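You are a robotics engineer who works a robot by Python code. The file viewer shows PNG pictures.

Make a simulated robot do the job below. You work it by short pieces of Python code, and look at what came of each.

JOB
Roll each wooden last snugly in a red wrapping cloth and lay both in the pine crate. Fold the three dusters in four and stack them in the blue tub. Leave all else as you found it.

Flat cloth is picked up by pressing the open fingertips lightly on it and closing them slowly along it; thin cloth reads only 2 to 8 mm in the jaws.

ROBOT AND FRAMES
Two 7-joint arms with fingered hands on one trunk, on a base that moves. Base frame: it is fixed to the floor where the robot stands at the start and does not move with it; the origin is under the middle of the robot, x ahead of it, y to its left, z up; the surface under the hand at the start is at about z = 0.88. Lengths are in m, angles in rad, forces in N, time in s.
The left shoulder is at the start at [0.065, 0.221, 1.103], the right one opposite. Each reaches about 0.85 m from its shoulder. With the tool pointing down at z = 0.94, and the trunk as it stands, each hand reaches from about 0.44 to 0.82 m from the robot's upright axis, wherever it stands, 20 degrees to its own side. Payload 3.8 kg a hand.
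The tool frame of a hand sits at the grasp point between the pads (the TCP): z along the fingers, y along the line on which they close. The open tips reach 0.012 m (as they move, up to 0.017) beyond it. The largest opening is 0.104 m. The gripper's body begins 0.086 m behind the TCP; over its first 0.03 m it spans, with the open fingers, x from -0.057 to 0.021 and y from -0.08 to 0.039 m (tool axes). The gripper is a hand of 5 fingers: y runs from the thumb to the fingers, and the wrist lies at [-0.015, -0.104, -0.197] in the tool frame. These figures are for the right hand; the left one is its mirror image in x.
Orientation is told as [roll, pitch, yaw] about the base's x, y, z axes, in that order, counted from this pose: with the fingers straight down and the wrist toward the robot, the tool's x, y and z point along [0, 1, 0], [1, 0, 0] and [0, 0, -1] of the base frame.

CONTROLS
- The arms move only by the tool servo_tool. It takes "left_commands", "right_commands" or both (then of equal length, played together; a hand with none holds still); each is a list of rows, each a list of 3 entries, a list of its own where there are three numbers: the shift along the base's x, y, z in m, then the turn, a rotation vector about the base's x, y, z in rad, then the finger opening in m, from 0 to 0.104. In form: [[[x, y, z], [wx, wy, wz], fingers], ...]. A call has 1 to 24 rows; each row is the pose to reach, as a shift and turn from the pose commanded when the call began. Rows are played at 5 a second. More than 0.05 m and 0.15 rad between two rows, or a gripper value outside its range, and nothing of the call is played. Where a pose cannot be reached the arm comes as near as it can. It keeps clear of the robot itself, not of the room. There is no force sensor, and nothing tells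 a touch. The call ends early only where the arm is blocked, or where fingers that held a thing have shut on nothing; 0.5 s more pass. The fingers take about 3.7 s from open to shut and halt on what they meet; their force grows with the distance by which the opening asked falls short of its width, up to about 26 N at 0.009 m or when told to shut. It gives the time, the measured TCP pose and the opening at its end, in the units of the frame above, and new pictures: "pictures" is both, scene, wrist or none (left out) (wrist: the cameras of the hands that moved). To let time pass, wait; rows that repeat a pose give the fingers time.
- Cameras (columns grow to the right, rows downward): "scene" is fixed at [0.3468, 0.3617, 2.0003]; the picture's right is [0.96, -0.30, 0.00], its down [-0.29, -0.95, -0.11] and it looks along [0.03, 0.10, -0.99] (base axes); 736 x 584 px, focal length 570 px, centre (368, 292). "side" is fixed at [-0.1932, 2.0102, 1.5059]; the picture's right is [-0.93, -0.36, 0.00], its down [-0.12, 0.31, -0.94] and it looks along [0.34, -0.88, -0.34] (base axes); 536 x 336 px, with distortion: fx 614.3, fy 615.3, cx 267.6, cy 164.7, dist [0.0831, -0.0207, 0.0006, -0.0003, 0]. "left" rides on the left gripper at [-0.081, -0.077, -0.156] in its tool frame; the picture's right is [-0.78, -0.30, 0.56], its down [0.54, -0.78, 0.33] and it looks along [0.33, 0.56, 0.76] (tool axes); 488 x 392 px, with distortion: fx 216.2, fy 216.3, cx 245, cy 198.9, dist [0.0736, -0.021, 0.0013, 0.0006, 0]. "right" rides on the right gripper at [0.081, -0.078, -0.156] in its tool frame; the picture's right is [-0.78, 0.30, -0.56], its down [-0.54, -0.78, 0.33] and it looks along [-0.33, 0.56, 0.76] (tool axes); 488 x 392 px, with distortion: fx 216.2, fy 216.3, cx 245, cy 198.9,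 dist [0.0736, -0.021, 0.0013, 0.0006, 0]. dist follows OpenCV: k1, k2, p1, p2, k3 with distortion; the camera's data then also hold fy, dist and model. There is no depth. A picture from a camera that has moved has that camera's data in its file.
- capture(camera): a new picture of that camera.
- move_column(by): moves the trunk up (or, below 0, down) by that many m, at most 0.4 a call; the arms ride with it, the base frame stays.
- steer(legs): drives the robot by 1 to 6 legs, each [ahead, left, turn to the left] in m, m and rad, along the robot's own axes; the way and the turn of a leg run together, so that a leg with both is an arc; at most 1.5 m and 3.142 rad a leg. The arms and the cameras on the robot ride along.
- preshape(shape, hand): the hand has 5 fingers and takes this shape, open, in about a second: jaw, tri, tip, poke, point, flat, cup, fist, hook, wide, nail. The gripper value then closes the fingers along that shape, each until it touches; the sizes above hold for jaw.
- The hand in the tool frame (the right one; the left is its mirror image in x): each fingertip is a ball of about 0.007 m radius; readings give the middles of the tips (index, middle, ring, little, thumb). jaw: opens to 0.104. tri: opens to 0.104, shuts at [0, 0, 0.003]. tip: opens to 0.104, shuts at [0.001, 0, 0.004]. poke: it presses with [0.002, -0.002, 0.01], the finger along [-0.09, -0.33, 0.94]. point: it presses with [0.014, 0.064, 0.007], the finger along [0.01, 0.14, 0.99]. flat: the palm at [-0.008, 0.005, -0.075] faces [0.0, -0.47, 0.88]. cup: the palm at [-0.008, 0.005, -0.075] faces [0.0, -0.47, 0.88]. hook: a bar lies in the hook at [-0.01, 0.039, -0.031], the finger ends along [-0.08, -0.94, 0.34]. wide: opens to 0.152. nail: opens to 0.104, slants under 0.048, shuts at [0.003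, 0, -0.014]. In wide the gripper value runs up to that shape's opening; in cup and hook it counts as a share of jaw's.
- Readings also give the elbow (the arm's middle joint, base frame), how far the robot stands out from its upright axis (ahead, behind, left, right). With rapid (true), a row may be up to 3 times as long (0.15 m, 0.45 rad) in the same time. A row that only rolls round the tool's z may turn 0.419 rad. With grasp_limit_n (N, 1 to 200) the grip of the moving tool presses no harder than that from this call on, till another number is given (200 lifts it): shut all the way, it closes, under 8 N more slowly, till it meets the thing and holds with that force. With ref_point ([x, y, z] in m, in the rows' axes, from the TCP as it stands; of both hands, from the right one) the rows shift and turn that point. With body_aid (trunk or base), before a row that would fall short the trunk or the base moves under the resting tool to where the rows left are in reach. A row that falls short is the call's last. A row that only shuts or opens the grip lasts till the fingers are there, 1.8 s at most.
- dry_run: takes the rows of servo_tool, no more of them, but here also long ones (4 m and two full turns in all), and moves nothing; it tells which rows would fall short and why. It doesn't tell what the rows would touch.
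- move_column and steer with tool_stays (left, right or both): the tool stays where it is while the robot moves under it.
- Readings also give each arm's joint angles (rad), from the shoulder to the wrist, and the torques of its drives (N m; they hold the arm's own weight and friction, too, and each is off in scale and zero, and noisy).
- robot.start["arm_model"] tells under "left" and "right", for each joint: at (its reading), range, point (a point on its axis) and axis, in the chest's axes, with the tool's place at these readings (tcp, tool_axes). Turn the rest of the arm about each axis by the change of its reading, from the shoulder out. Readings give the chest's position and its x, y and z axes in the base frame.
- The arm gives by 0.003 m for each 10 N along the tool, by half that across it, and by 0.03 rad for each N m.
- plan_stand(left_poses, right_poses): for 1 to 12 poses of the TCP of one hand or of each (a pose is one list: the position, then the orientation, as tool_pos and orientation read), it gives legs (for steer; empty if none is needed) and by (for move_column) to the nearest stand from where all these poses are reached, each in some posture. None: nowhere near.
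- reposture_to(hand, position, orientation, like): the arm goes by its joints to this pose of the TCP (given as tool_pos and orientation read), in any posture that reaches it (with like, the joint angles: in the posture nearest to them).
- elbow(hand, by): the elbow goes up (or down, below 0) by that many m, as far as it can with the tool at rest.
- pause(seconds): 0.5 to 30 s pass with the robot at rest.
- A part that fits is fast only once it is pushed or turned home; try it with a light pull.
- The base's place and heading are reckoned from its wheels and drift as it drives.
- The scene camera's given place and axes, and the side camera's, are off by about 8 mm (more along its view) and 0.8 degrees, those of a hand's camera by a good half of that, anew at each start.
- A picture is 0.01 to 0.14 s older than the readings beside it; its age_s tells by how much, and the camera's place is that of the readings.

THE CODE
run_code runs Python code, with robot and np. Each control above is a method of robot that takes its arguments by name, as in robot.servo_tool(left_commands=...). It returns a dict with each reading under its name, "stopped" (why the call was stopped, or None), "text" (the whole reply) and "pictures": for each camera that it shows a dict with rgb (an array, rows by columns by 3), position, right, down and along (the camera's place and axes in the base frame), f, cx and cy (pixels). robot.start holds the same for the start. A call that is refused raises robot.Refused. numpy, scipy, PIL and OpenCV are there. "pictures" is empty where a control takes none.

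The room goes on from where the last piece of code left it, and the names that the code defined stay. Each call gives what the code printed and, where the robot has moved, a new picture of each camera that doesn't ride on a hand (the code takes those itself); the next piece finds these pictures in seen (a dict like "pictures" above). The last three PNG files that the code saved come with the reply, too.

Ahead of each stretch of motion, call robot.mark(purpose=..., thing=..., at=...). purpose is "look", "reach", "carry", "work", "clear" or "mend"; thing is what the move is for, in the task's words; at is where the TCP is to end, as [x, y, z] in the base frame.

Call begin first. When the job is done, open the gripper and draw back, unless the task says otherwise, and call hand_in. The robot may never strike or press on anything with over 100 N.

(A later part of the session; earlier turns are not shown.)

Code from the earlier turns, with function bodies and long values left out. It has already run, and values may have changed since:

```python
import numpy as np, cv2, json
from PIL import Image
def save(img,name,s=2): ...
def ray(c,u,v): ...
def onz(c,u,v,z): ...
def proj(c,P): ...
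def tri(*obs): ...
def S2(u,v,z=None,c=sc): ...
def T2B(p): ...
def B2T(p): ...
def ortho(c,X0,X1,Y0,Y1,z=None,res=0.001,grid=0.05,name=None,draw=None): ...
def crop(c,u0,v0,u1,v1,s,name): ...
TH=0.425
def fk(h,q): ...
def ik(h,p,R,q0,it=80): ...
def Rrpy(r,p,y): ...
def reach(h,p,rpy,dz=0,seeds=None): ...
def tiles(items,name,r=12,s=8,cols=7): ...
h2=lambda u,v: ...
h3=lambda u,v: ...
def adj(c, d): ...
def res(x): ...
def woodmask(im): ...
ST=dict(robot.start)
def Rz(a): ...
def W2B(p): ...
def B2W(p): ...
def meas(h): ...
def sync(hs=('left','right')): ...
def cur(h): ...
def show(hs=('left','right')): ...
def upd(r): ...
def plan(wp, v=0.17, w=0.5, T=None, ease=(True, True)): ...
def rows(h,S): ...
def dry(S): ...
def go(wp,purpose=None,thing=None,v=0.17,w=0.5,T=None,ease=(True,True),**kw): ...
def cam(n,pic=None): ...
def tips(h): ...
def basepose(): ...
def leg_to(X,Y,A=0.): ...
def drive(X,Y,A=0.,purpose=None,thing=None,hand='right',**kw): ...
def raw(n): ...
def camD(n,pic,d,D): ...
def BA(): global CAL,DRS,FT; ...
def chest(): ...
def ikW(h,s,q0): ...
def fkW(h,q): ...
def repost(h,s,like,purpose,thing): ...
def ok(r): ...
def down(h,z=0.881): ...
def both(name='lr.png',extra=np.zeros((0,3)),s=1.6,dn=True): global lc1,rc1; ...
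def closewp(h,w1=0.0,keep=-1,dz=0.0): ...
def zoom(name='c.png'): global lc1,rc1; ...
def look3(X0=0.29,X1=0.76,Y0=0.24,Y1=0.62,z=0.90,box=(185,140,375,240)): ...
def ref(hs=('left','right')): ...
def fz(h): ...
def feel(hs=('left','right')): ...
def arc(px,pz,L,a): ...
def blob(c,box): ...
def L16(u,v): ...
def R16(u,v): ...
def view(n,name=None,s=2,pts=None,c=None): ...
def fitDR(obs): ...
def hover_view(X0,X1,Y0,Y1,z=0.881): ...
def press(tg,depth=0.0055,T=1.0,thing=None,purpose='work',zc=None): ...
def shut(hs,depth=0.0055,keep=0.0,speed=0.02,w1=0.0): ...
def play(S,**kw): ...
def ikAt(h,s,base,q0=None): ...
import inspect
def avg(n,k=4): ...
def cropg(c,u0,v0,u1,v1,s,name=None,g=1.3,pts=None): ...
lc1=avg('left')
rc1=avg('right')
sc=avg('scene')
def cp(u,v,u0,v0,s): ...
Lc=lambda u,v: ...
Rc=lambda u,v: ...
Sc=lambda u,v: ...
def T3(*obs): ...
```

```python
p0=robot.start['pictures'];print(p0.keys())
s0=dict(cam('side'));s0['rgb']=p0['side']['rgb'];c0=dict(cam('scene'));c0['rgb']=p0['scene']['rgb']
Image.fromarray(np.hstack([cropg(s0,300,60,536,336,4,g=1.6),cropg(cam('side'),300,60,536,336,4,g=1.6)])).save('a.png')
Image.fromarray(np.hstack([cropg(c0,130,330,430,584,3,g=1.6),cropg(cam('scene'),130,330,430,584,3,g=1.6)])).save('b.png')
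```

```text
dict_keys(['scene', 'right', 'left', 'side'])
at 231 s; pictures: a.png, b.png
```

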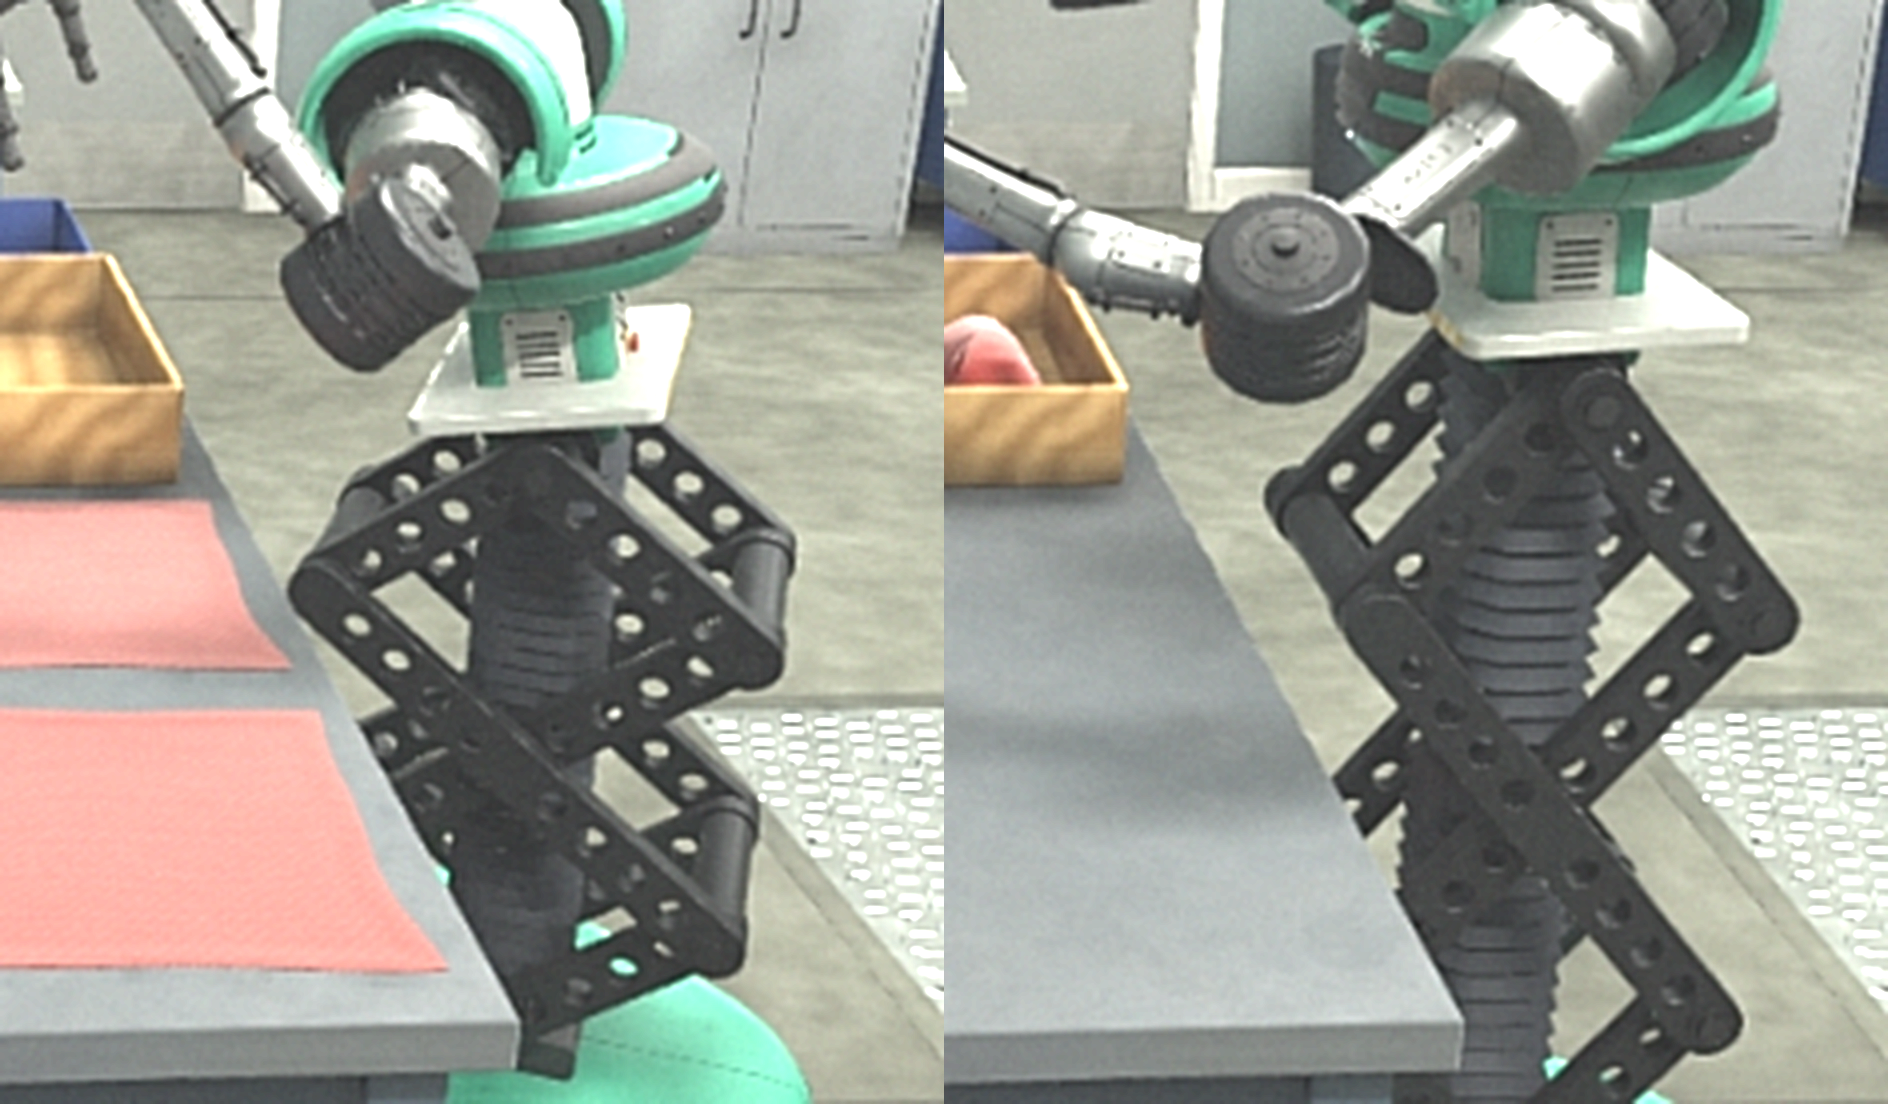

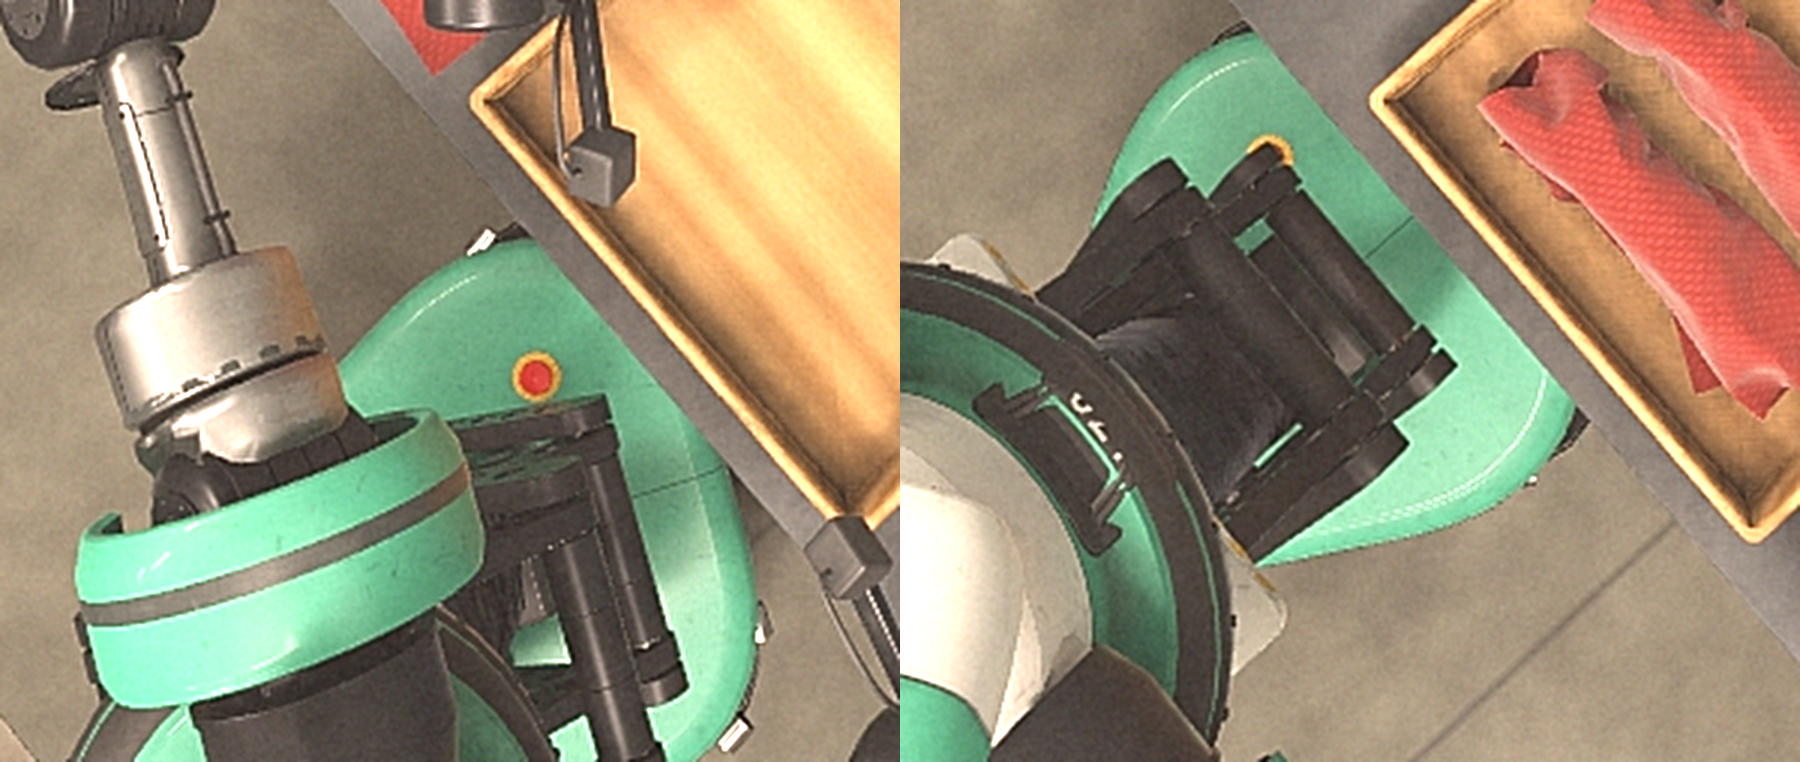

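```python
print([ (j['range']) for j in robot.start['arm_model']['right']['joints']] if 'joints' in robot.start['arm_model']['right'] else robot.start['arm_model']['right'])
print('W',T3(Lc(1028,107),Rc(1118,737)))
for yw_,pt in((-0.7,-0.1),(-0.9,-0.1)):
    print(ikW('right',np.r_[W2B([0.772,0.085,0.893]),0,pt,yw_+TH],ST['right_joint angles']))
    r=dry(plan({'right':[[0.765,0.082,0.95,0,pt,yw_],[0.772,0.085,0.893,0,pt,yw_]]},v=0.2))
```

```text
{'at': [2.29947, 0.24068, -1.45246, 1.80729, -1.64881, 1.68564, -1.58912], 'range': [[-1.15192, 2.96706], [-0.40143, 2.56563], [-2.56563, 2.56563], [0.03491, 2.51327], [-2.86234, 2.86234], [-2.00713, 2.00713], [-3.00197, 3.00197]], 'point': [[0.0397, -0.1522, 0.0002], [0.0397, -0.2212, 0.0002], [0.1032, -0.2421, 0.0569], [0.2542, -0.2623, 0.1963], [0.2678, -0.1582, 0.2258], [0.2512, 0.0633, 0.2453], [0.2919, 0.0633, 0.2084]], 'axis': [[0.0, -1.0, -0.0001], [0.666, 0.0001, -0.7459], [0.7244, -0.2384, 0.6468], [-0.6824, -0.1148, 0.722], [-0.0746, 0.9934, 0.0874], [-0.6718, 0.0147, -0.7406], [0.7406, -0.0005, -0.6719]], 'slides': [False, False, False, False, False, False, False], 'tcp': [0.3907, 0.0781, 0.0711], 'tool_axes': [[-0.002, 1.0, -0.003], [0.9823, 0.0025, 0.1871], [0.1872, -0.0026, -0.9823]]}
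W (array([0.7582, 0.0736, 0.9072]), array([0.0025, 0.0025]))
(array([ 1.2584, -0.3614, -1.5704,  0.5783,  0.507 , -1.1646,  1.4874]), np.float64(0.02027699911862008))
DRY 10 every row is in reach
right fingertips at the last pose, as now bent (base frame): [[0.711, 0.383, 0.893], [0.706, 0.367, 0.893], [0.701, 0.351, 0.897], [0.698, 0.336, 0.909], [0.633, 0.399, 0.886]]
(array([ 1.2603, -0.3614, -1.5704,  0.6039,  0.5014, -1.2886,  1.6521]), np.float64(0.038257982296194))
DRY 12 right hand would fall short: row 11, 12 (row 11: the arm is stretched; short by 0.008 m and 0.0 rad; the last pose is in reach with the trunk moved by -0.15 m; with body_aid the robot looks for a place from which the rows are in reach)
right fingertips at the last pose, as now bent (base frame): [[0.709, 0.375, 0.893], [0.701, 0.36, 0.893], [0.693, 0.345, 0.897], [0.687, 0.332, 0.909], [0.636, 0.407, 0.886]]
at 231 s; pictures: scene, side
```

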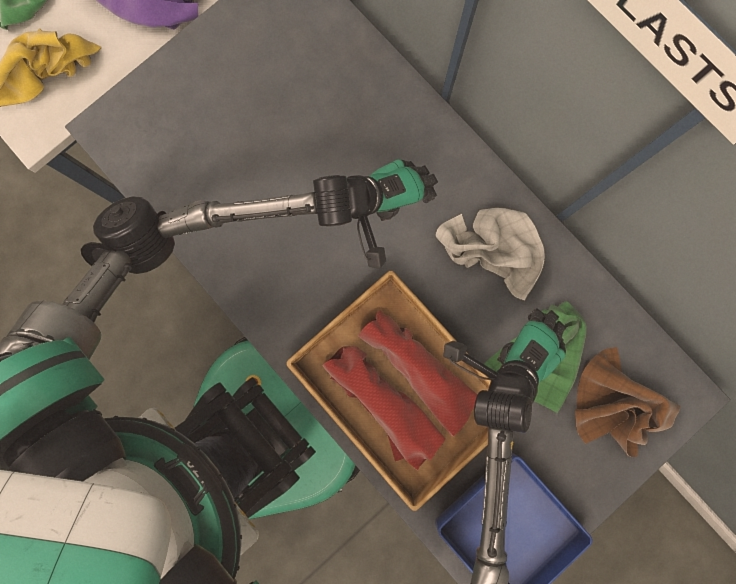

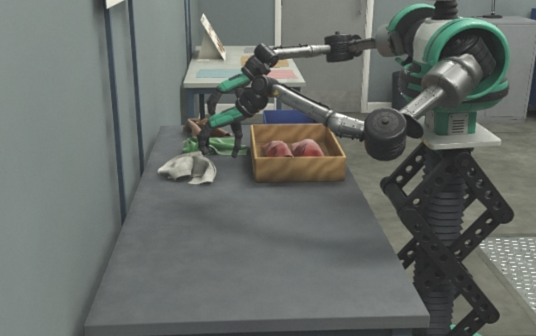

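```python
S=plan({'right':[[0.75,0.075,0.985,0.15,-0.07,-0.5,0.055],[0.772,0.084,0.94,0.22,-0.05,-0.68,0.052]]},v=0.15)
S2=plan({'right':[[0.75,0.075,0.985,0.15,-0.07,-0.5,0.055],[0.772,0.084,0.94,0.22,-0.05,-0.68,0.052],[0.778,0.086,0.895]]},v=0.15)
r=dry(S2)
if 'every row' in r['text']:
    robot.mark(purpose='reach',thing='white duster',at=W2B([0.778,0.086,0.897]).tolist());play(S)
    show();print(tips('right'))
    both('b.png',s=2,dn=True)
```

```text
DRY 11 every row is in reach
right fingertips at the last pose, as now bent (base frame): [[0.716, 0.388, 0.895], [0.712, 0.372, 0.891], [0.708, 0.355, 0.891], [0.705, 0.338, 0.9], [0.637, 0.402, 0.89]]
t 233.0 stopped None base [-0.0343, 0.2282, 0.424] chest [-0.0475, 0.219, 1.2522]
left [ 0.6893  0.3515  0.9999 -0.001  -0.115  -0.2488] cmd [ 0.69  0.35  1.    0.   -0.12 -0.25  0.06] w 0.0586 
   q [0.976, 0.538, -0.838, 1.513, 0.663, -1.157, 0.456] tau [16.95, 1.44, 6.74, 4.02, -0.26, 0.78, 0.05] elb [0.3064 0.5799 1.109 ]
right [ 0.7712  0.0846  0.9394  0.216  -0.049  -0.6808] cmd [ 0.772  0.084  0.94   0.22  -0.05  -0.68   0.052] w 0.051 
   q [1.251, 0.283, -1.262, 0.909, 0.513, -1.161, 1.499] tau [20.84, -0.23, 4.69, 3.33, -0.65, 0.6, -0.11] elb [ 0.3597 -0.0462  1.156 ]
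[[0.8012 0.0692 0.9385]
 [0.7903 0.0559 0.9354]
 [0.781  0.0415 0.9353]
 [0.7707 0.0268 0.944 ]
 [0.7464 0.1052 0.9346]]
at 233 s; pictures: scene, side, b.png
```

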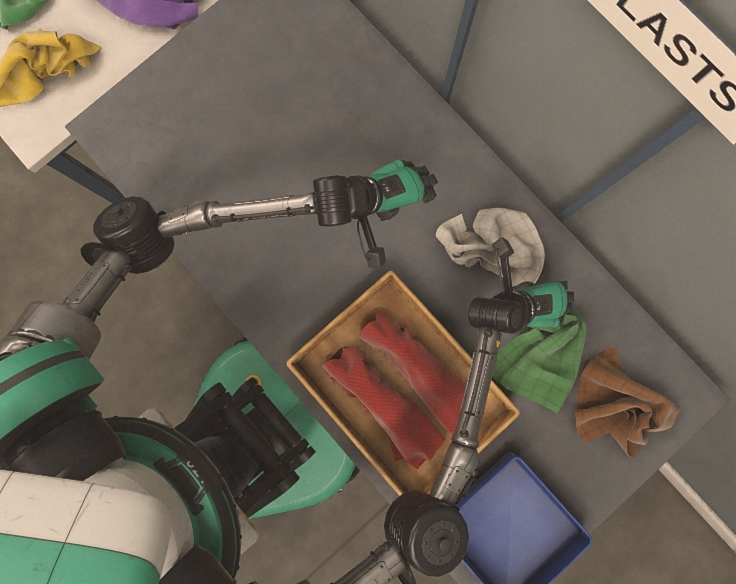

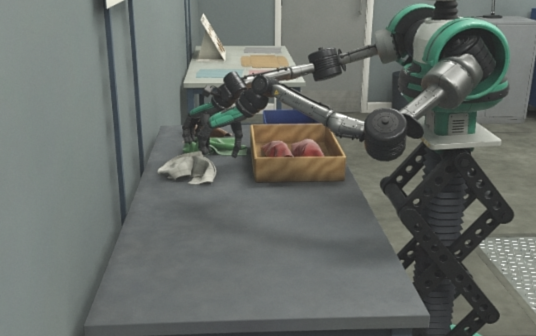

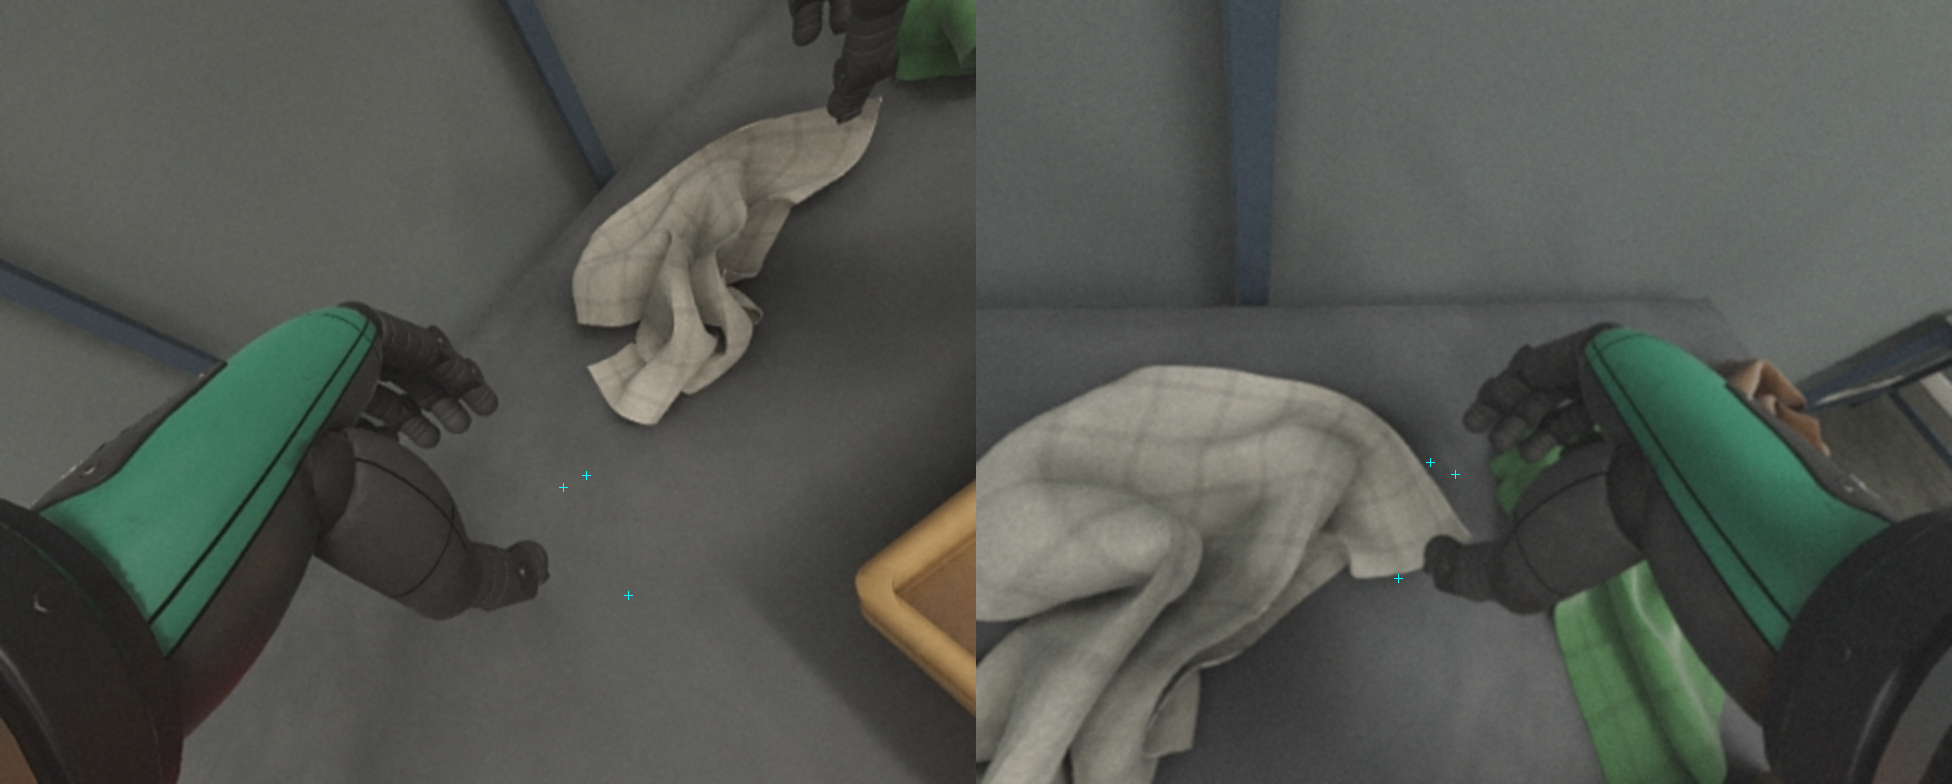

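```python
go({'right':[[0.779,0.089,0.896]]},'reach','white duster',T=[1.0])
both('a.png',s=2,dn=False)
go({'right':[[0.778,0.088,0.895,None,None,None,0.016]]},'work','white duster',T=[1.6],grasp_limit_n=200)
show();both('b.png',s=2,dn=False)
```

```text
t 238.2 stopped None base [-0.0343, 0.2282, 0.424] chest [-0.0475, 0.2189, 1.2522]
left [ 0.6893  0.3514  0.9999 -0.001  -0.115  -0.2488] cmd [ 0.69  0.35  1.    0.   -0.12 -0.25  0.06] w 0.0586 
   q [0.974, 0.538, -0.838, 1.513, 0.663, -1.155, 0.456] tau [17.13, 1.24, 6.6, 4.26, -0.34, 0.7, 0.08] elb [0.3064 0.5799 1.109 ]
right [ 0.7778  0.0897  0.8954  0.216  -0.051  -0.6788] cmd [ 0.778  0.088  0.895  0.22  -0.05  -0.68   0.016] w 0.0173 
   q [1.213, 0.185, -1.269, 0.723, 0.476, -1.038, 1.499] tau [20.72, -0.07, 3.8, 3.25, -0.71, 0.55, -0.16] elb [ 0.3592 -0.018   1.1432]
at 238 s; pictures: scene, side, a.png, b.png
```

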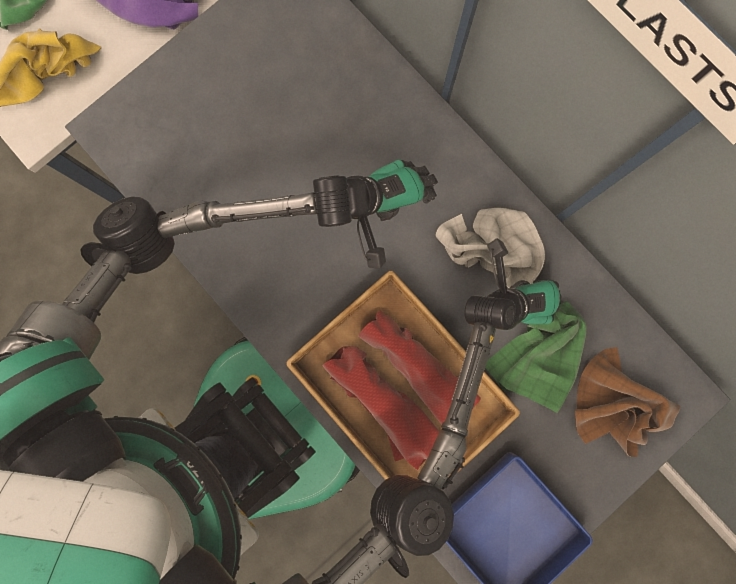

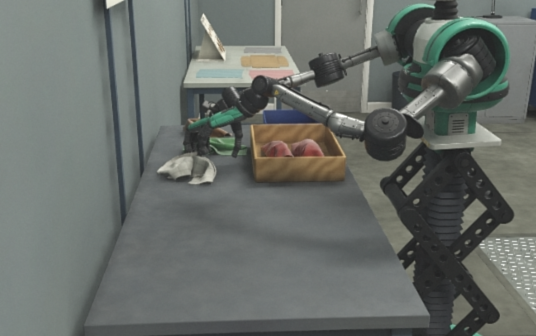

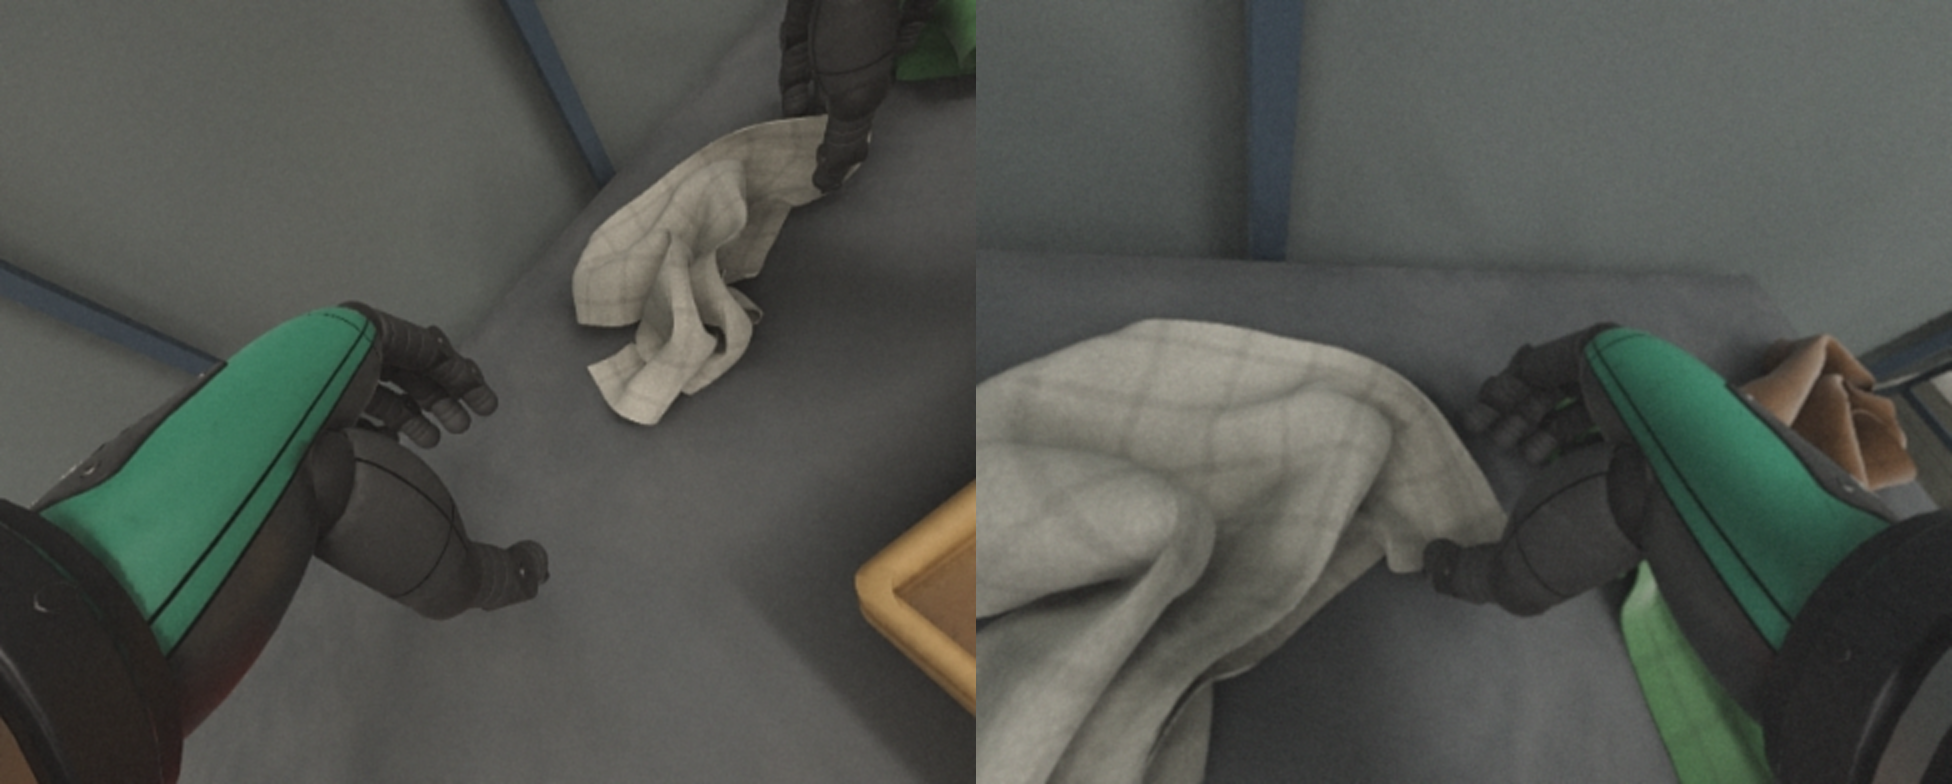

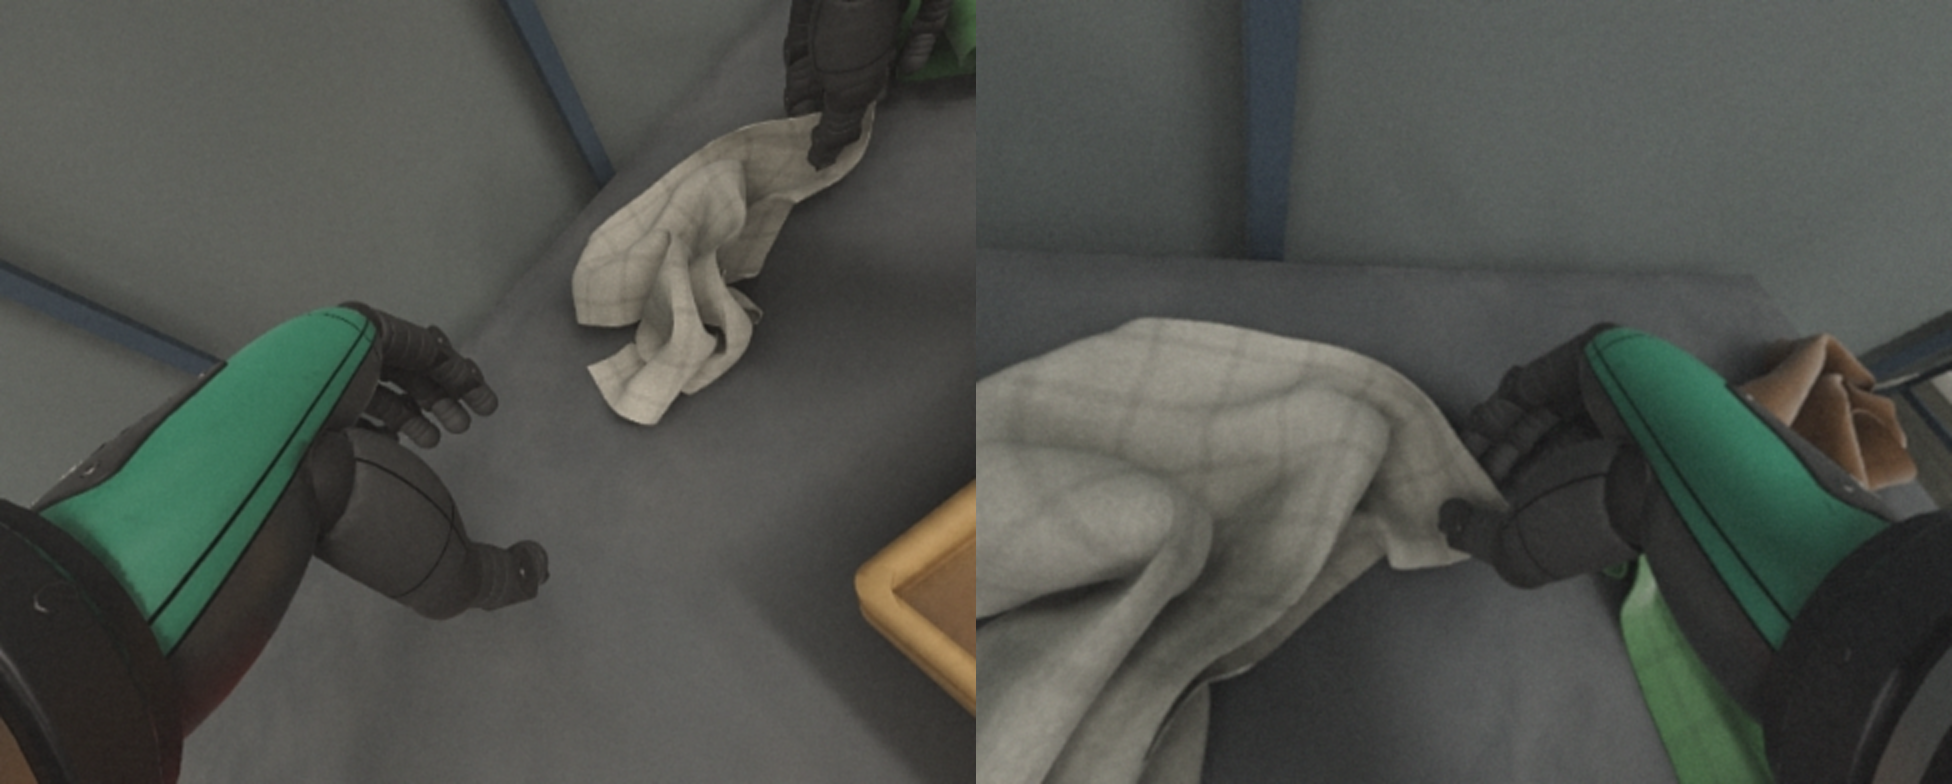

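```python
go({'right':[[None,None,0.895,None,None,None,0.0]]},'work','white duster',T=[0.8])
print(ST['right_width'])
go({'right':[[0.775,0.092,0.92],[0.765,0.10,0.97,0.18,-0.08,-0.6]]},'carry','white duster',v=0.1,ease=(True,False))
show();both('b.png',s=2,dn=False)
```

```text
0.0038
t 241.6 stopped None base [-0.0343, 0.2282, 0.424] chest [-0.0478, 0.2187, 1.2526]
left [ 0.6893  0.3514  0.9998 -0.001  -0.115  -0.2488] cmd [ 0.69  0.35  1.    0.   -0.12 -0.25  0.06] w 0.0586 
   q [0.974, 0.538, -0.838, 1.513, 0.663, -1.155, 0.456] tau [17.38, 1.24, 6.54, 4.28, -0.31, 0.74, 0.1] elb [0.3064 0.5799 1.109 ]
right [ 0.7644  0.1006  0.9704  0.18   -0.08   -0.5998] cmd [ 0.765  0.1    0.97   0.18  -0.08  -0.6    0.   ] w 0.0011 
   q [1.286, 0.304, -1.269, 1.011, 0.522, -1.223, 1.442] tau [20.02, -0.46, 5.08, 3.08, -0.73, 0.6, -0.22] elb [ 0.362 -0.053  1.166]
at 242 s; pictures: scene, side, b.png
```

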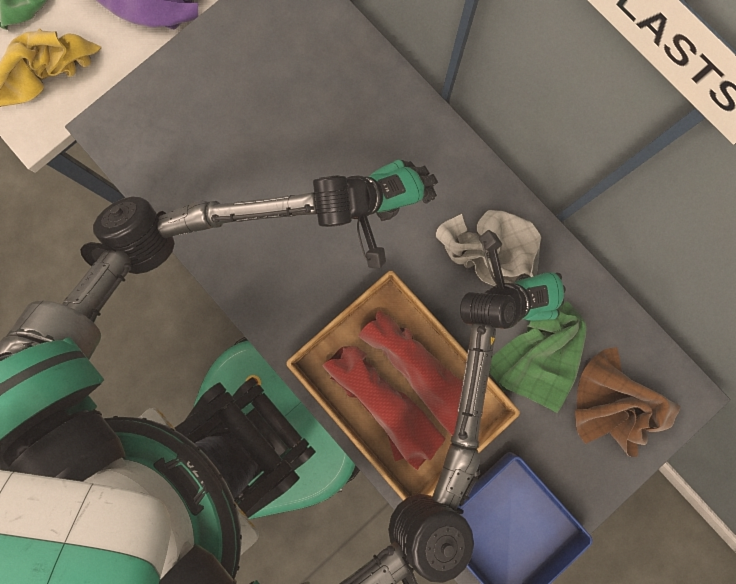

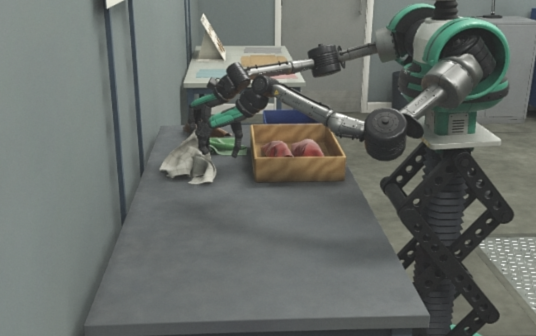

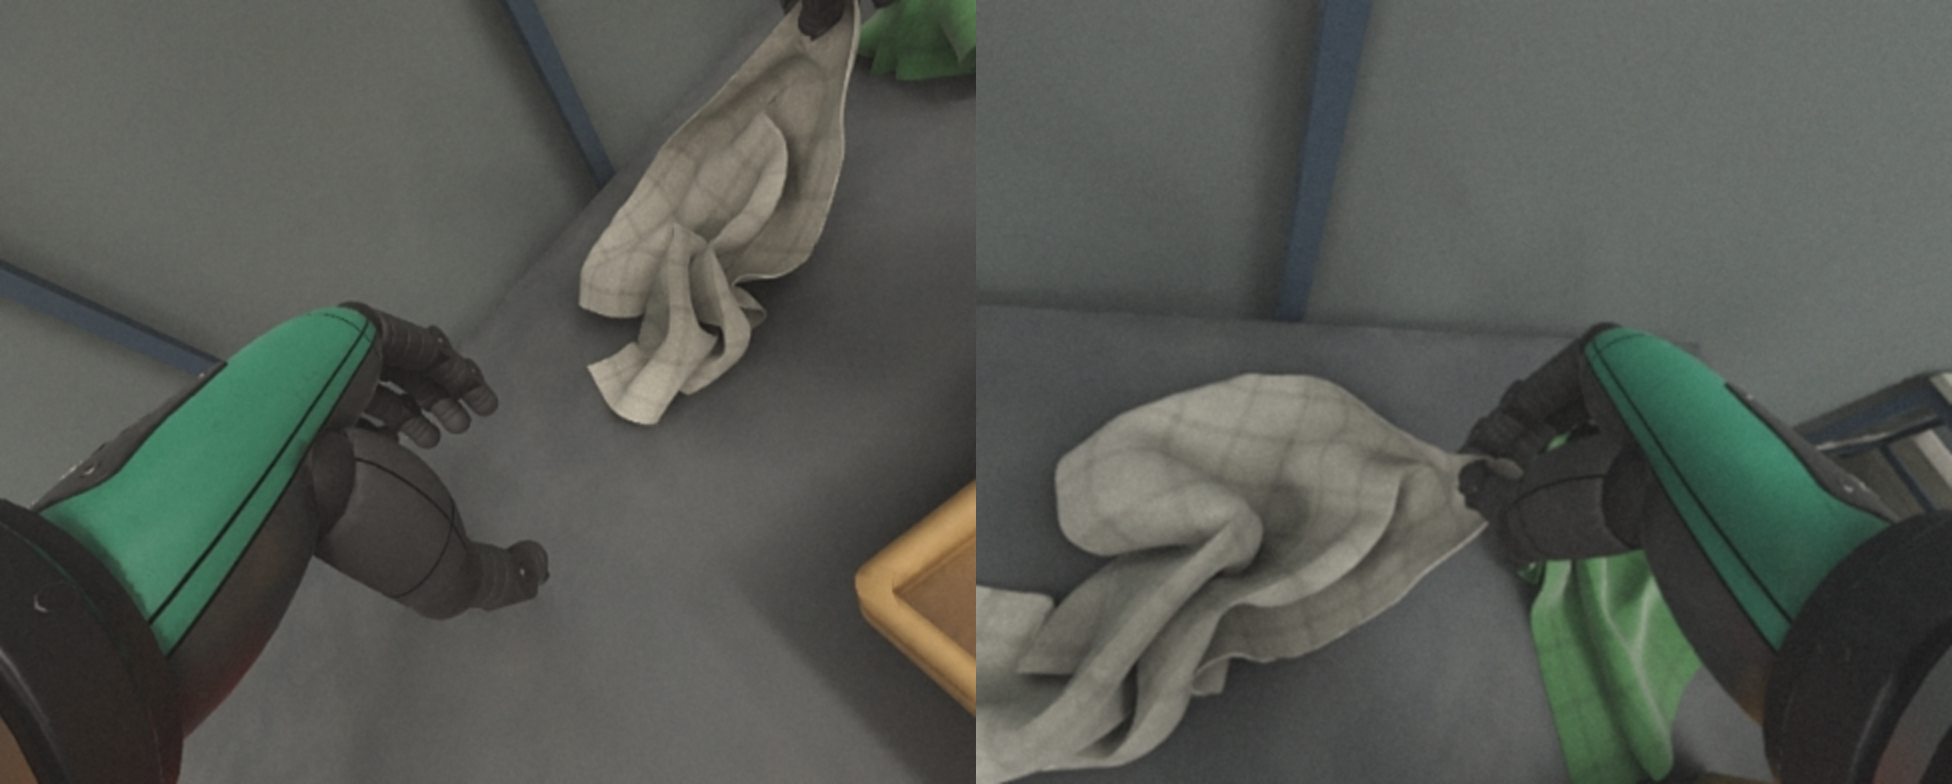

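```python
S=plan({'right':[[0.745,0.13,1.1,0.1,-0.2,-0.25],[0.70,0.17,1.275,0,-0.4,0.2]],
        'left':[[0.67,0.39,1.03,-0.4,-0.08,-0.15,0.055],[0.64,0.41,1.06,-0.9,0,-0.05,0.05]]},v=0.15,ease=(False,True))
r=dry(S)
if 'every row' in r['text']:
    robot.mark(purpose='carry',thing='white duster',at=W2B([0.70,0.17,1.275]).tolist());play(S)
    show();both('b.png',s=2,dn=False);cropg(cam('side'),120,0,340,200,5,'c.png')
```

```text
DRY 11 every row is in reach
left fingertips at the last pose, as now bent (base frame): [[0.454, 0.638, 1.062], [0.45, 0.648, 1.049], [0.445, 0.66, 1.038], [0.441, 0.679, 1.033], [0.383, 0.615, 1.058]]
right fingertips at the last pose, as now bent (base frame): [[0.577, 0.445, 1.275], [0.582, 0.431, 1.275], [0.589, 0.415, 1.276], [0.594, 0.401, 1.288], [0.572, 0.436, 1.277]]
t 244.5 stopped None base [-0.0343, 0.2282, 0.424] chest [-0.0476, 0.219, 1.2519]
left [ 0.6393  0.4121  1.0602 -0.901  -0.002  -0.0488] cmd [ 0.64  0.41  1.06 -0.9  -0.   -0.05  0.05] w 0.0494 
   q [0.642, 0.752, -0.356, 1.564, 1.478, -1.019, 0.457] tau [14.95, 4.63, 6.33, 4.42, 0.6, 0.72, -0.02] elb [0.231  0.6414 1.083 ]
right [ 0.6992  0.1719  1.2756  0.002  -0.403   0.1952] cmd [ 0.7    0.17   1.275  0.    -0.4    0.2    0.   ] w 0.0008 
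   q [1.644, 0.515, -1.122, 1.532, 0.841, -1.264, 0.768] tau [17.87, 0.73, 6.98, 1.25, -0.76, 1.08, -0.1] elb [ 0.3546 -0.1136  1.27  ]
at 247 s; pictures: scene, side, b.png, c.png
```

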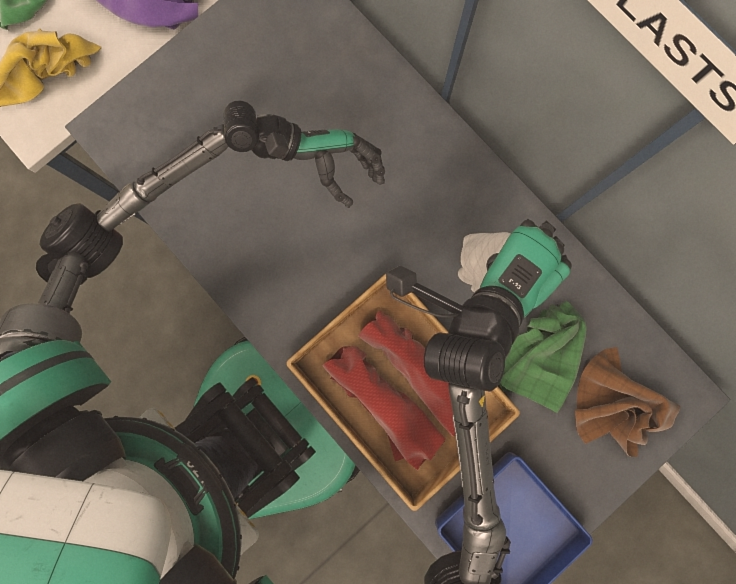

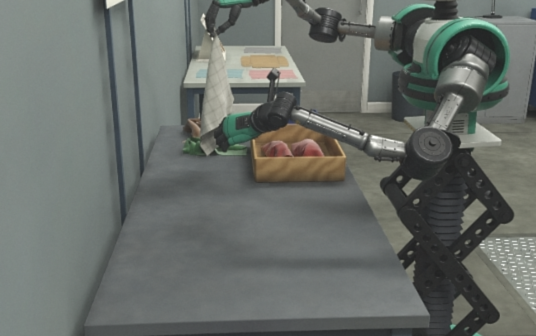

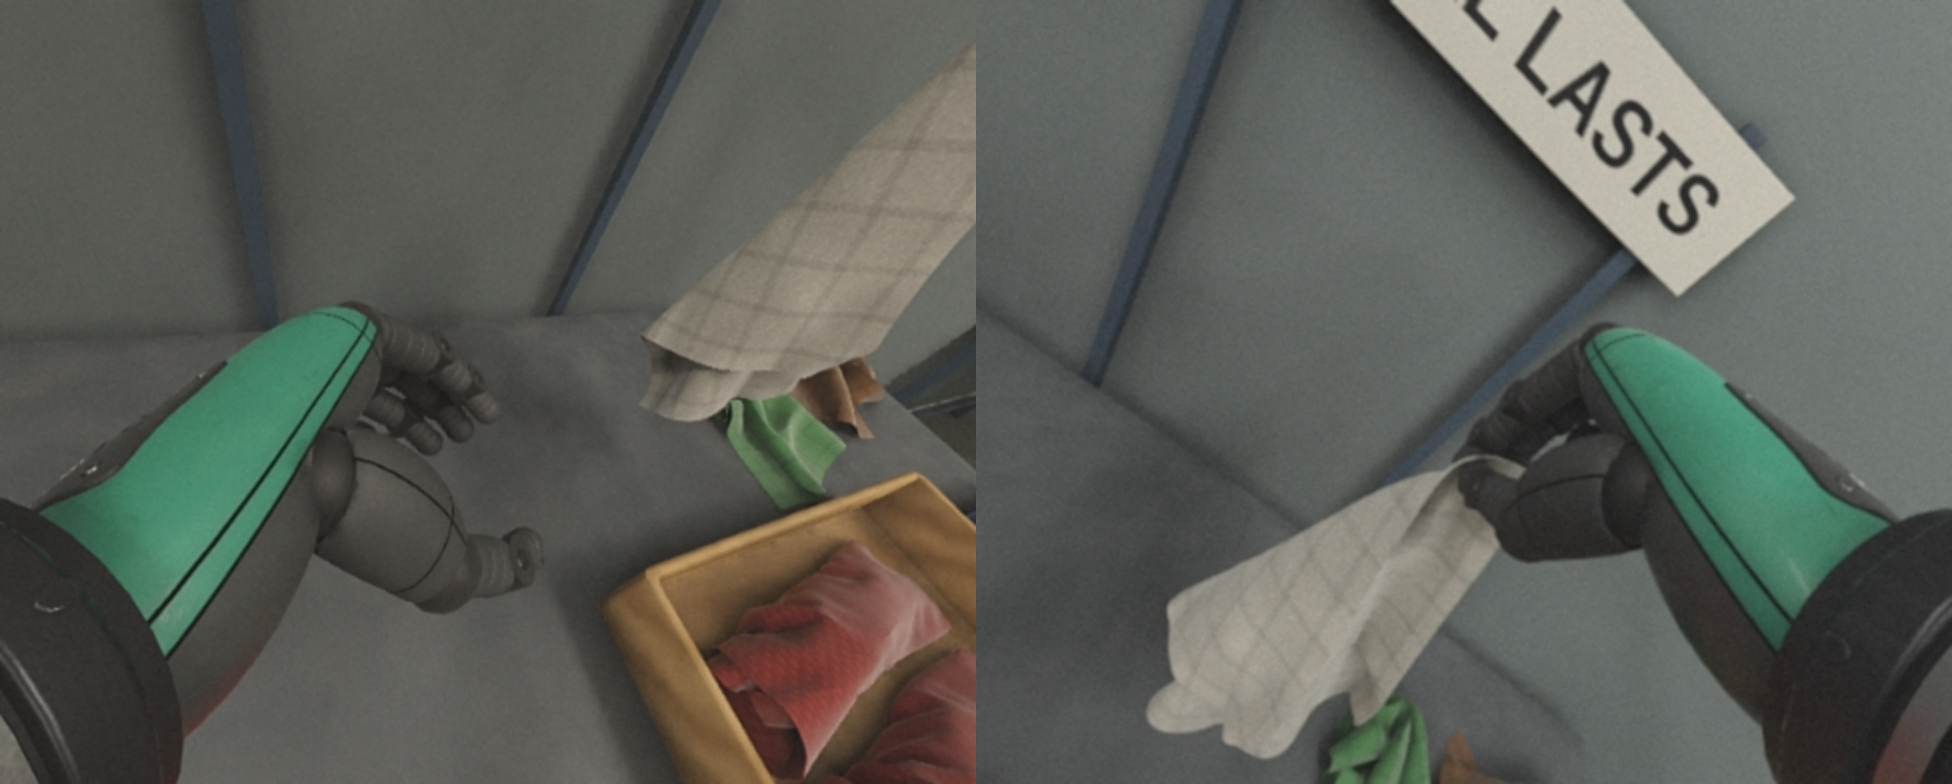

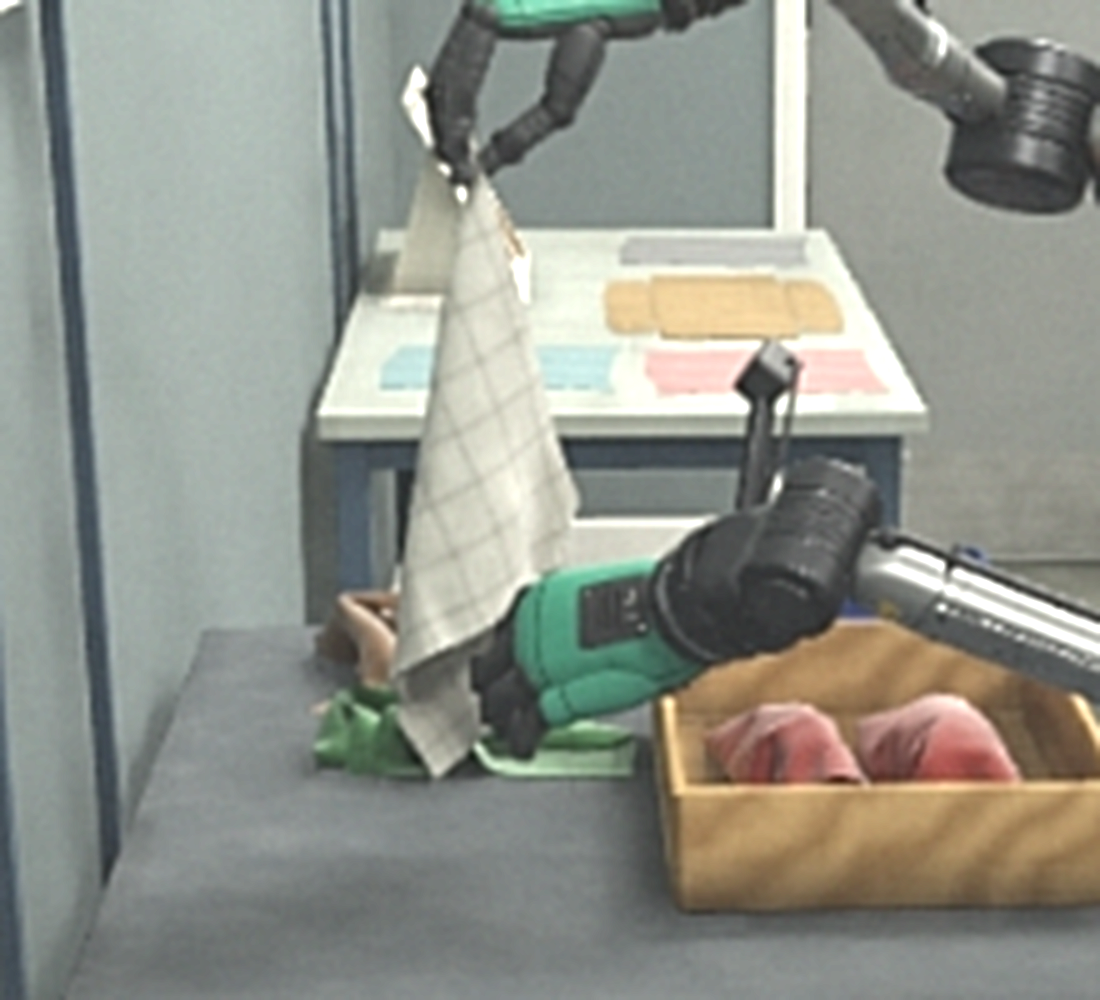

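```python
lc1=avg('left');rc1=avg('right');sc=avg('scene');sd=avg('side')
cropg(lc1,300,10,488,230,5,'a.png');cropg(rc1,70,210,290,392,5,'b.png');cropg(sc,440,210,540,310,9,'c.png',g=1.2);
print('C2',T3((lc1,h2(642,337)),(sd,cp(393,675,120,0,5))), T3((lc1,h2(642,337)),(rc1,h2(1170,605))))
print('C1',T3((lc1,h2(641,404)),(sd,cp(435,778,120,0,5))))
```

```text
C2 (array([0.7589, 0.2036, 1.0024]), array([0.0045, 0.0045])) (array([0.3737, 0.6443, 1.3541]), array([0.0661, 0.0661]))
C1 (array([0.7391, 0.1652, 0.926 ]), array([0.0045, 0.0045]))
at 249 s; pictures: a.png, b.png, c.png
```

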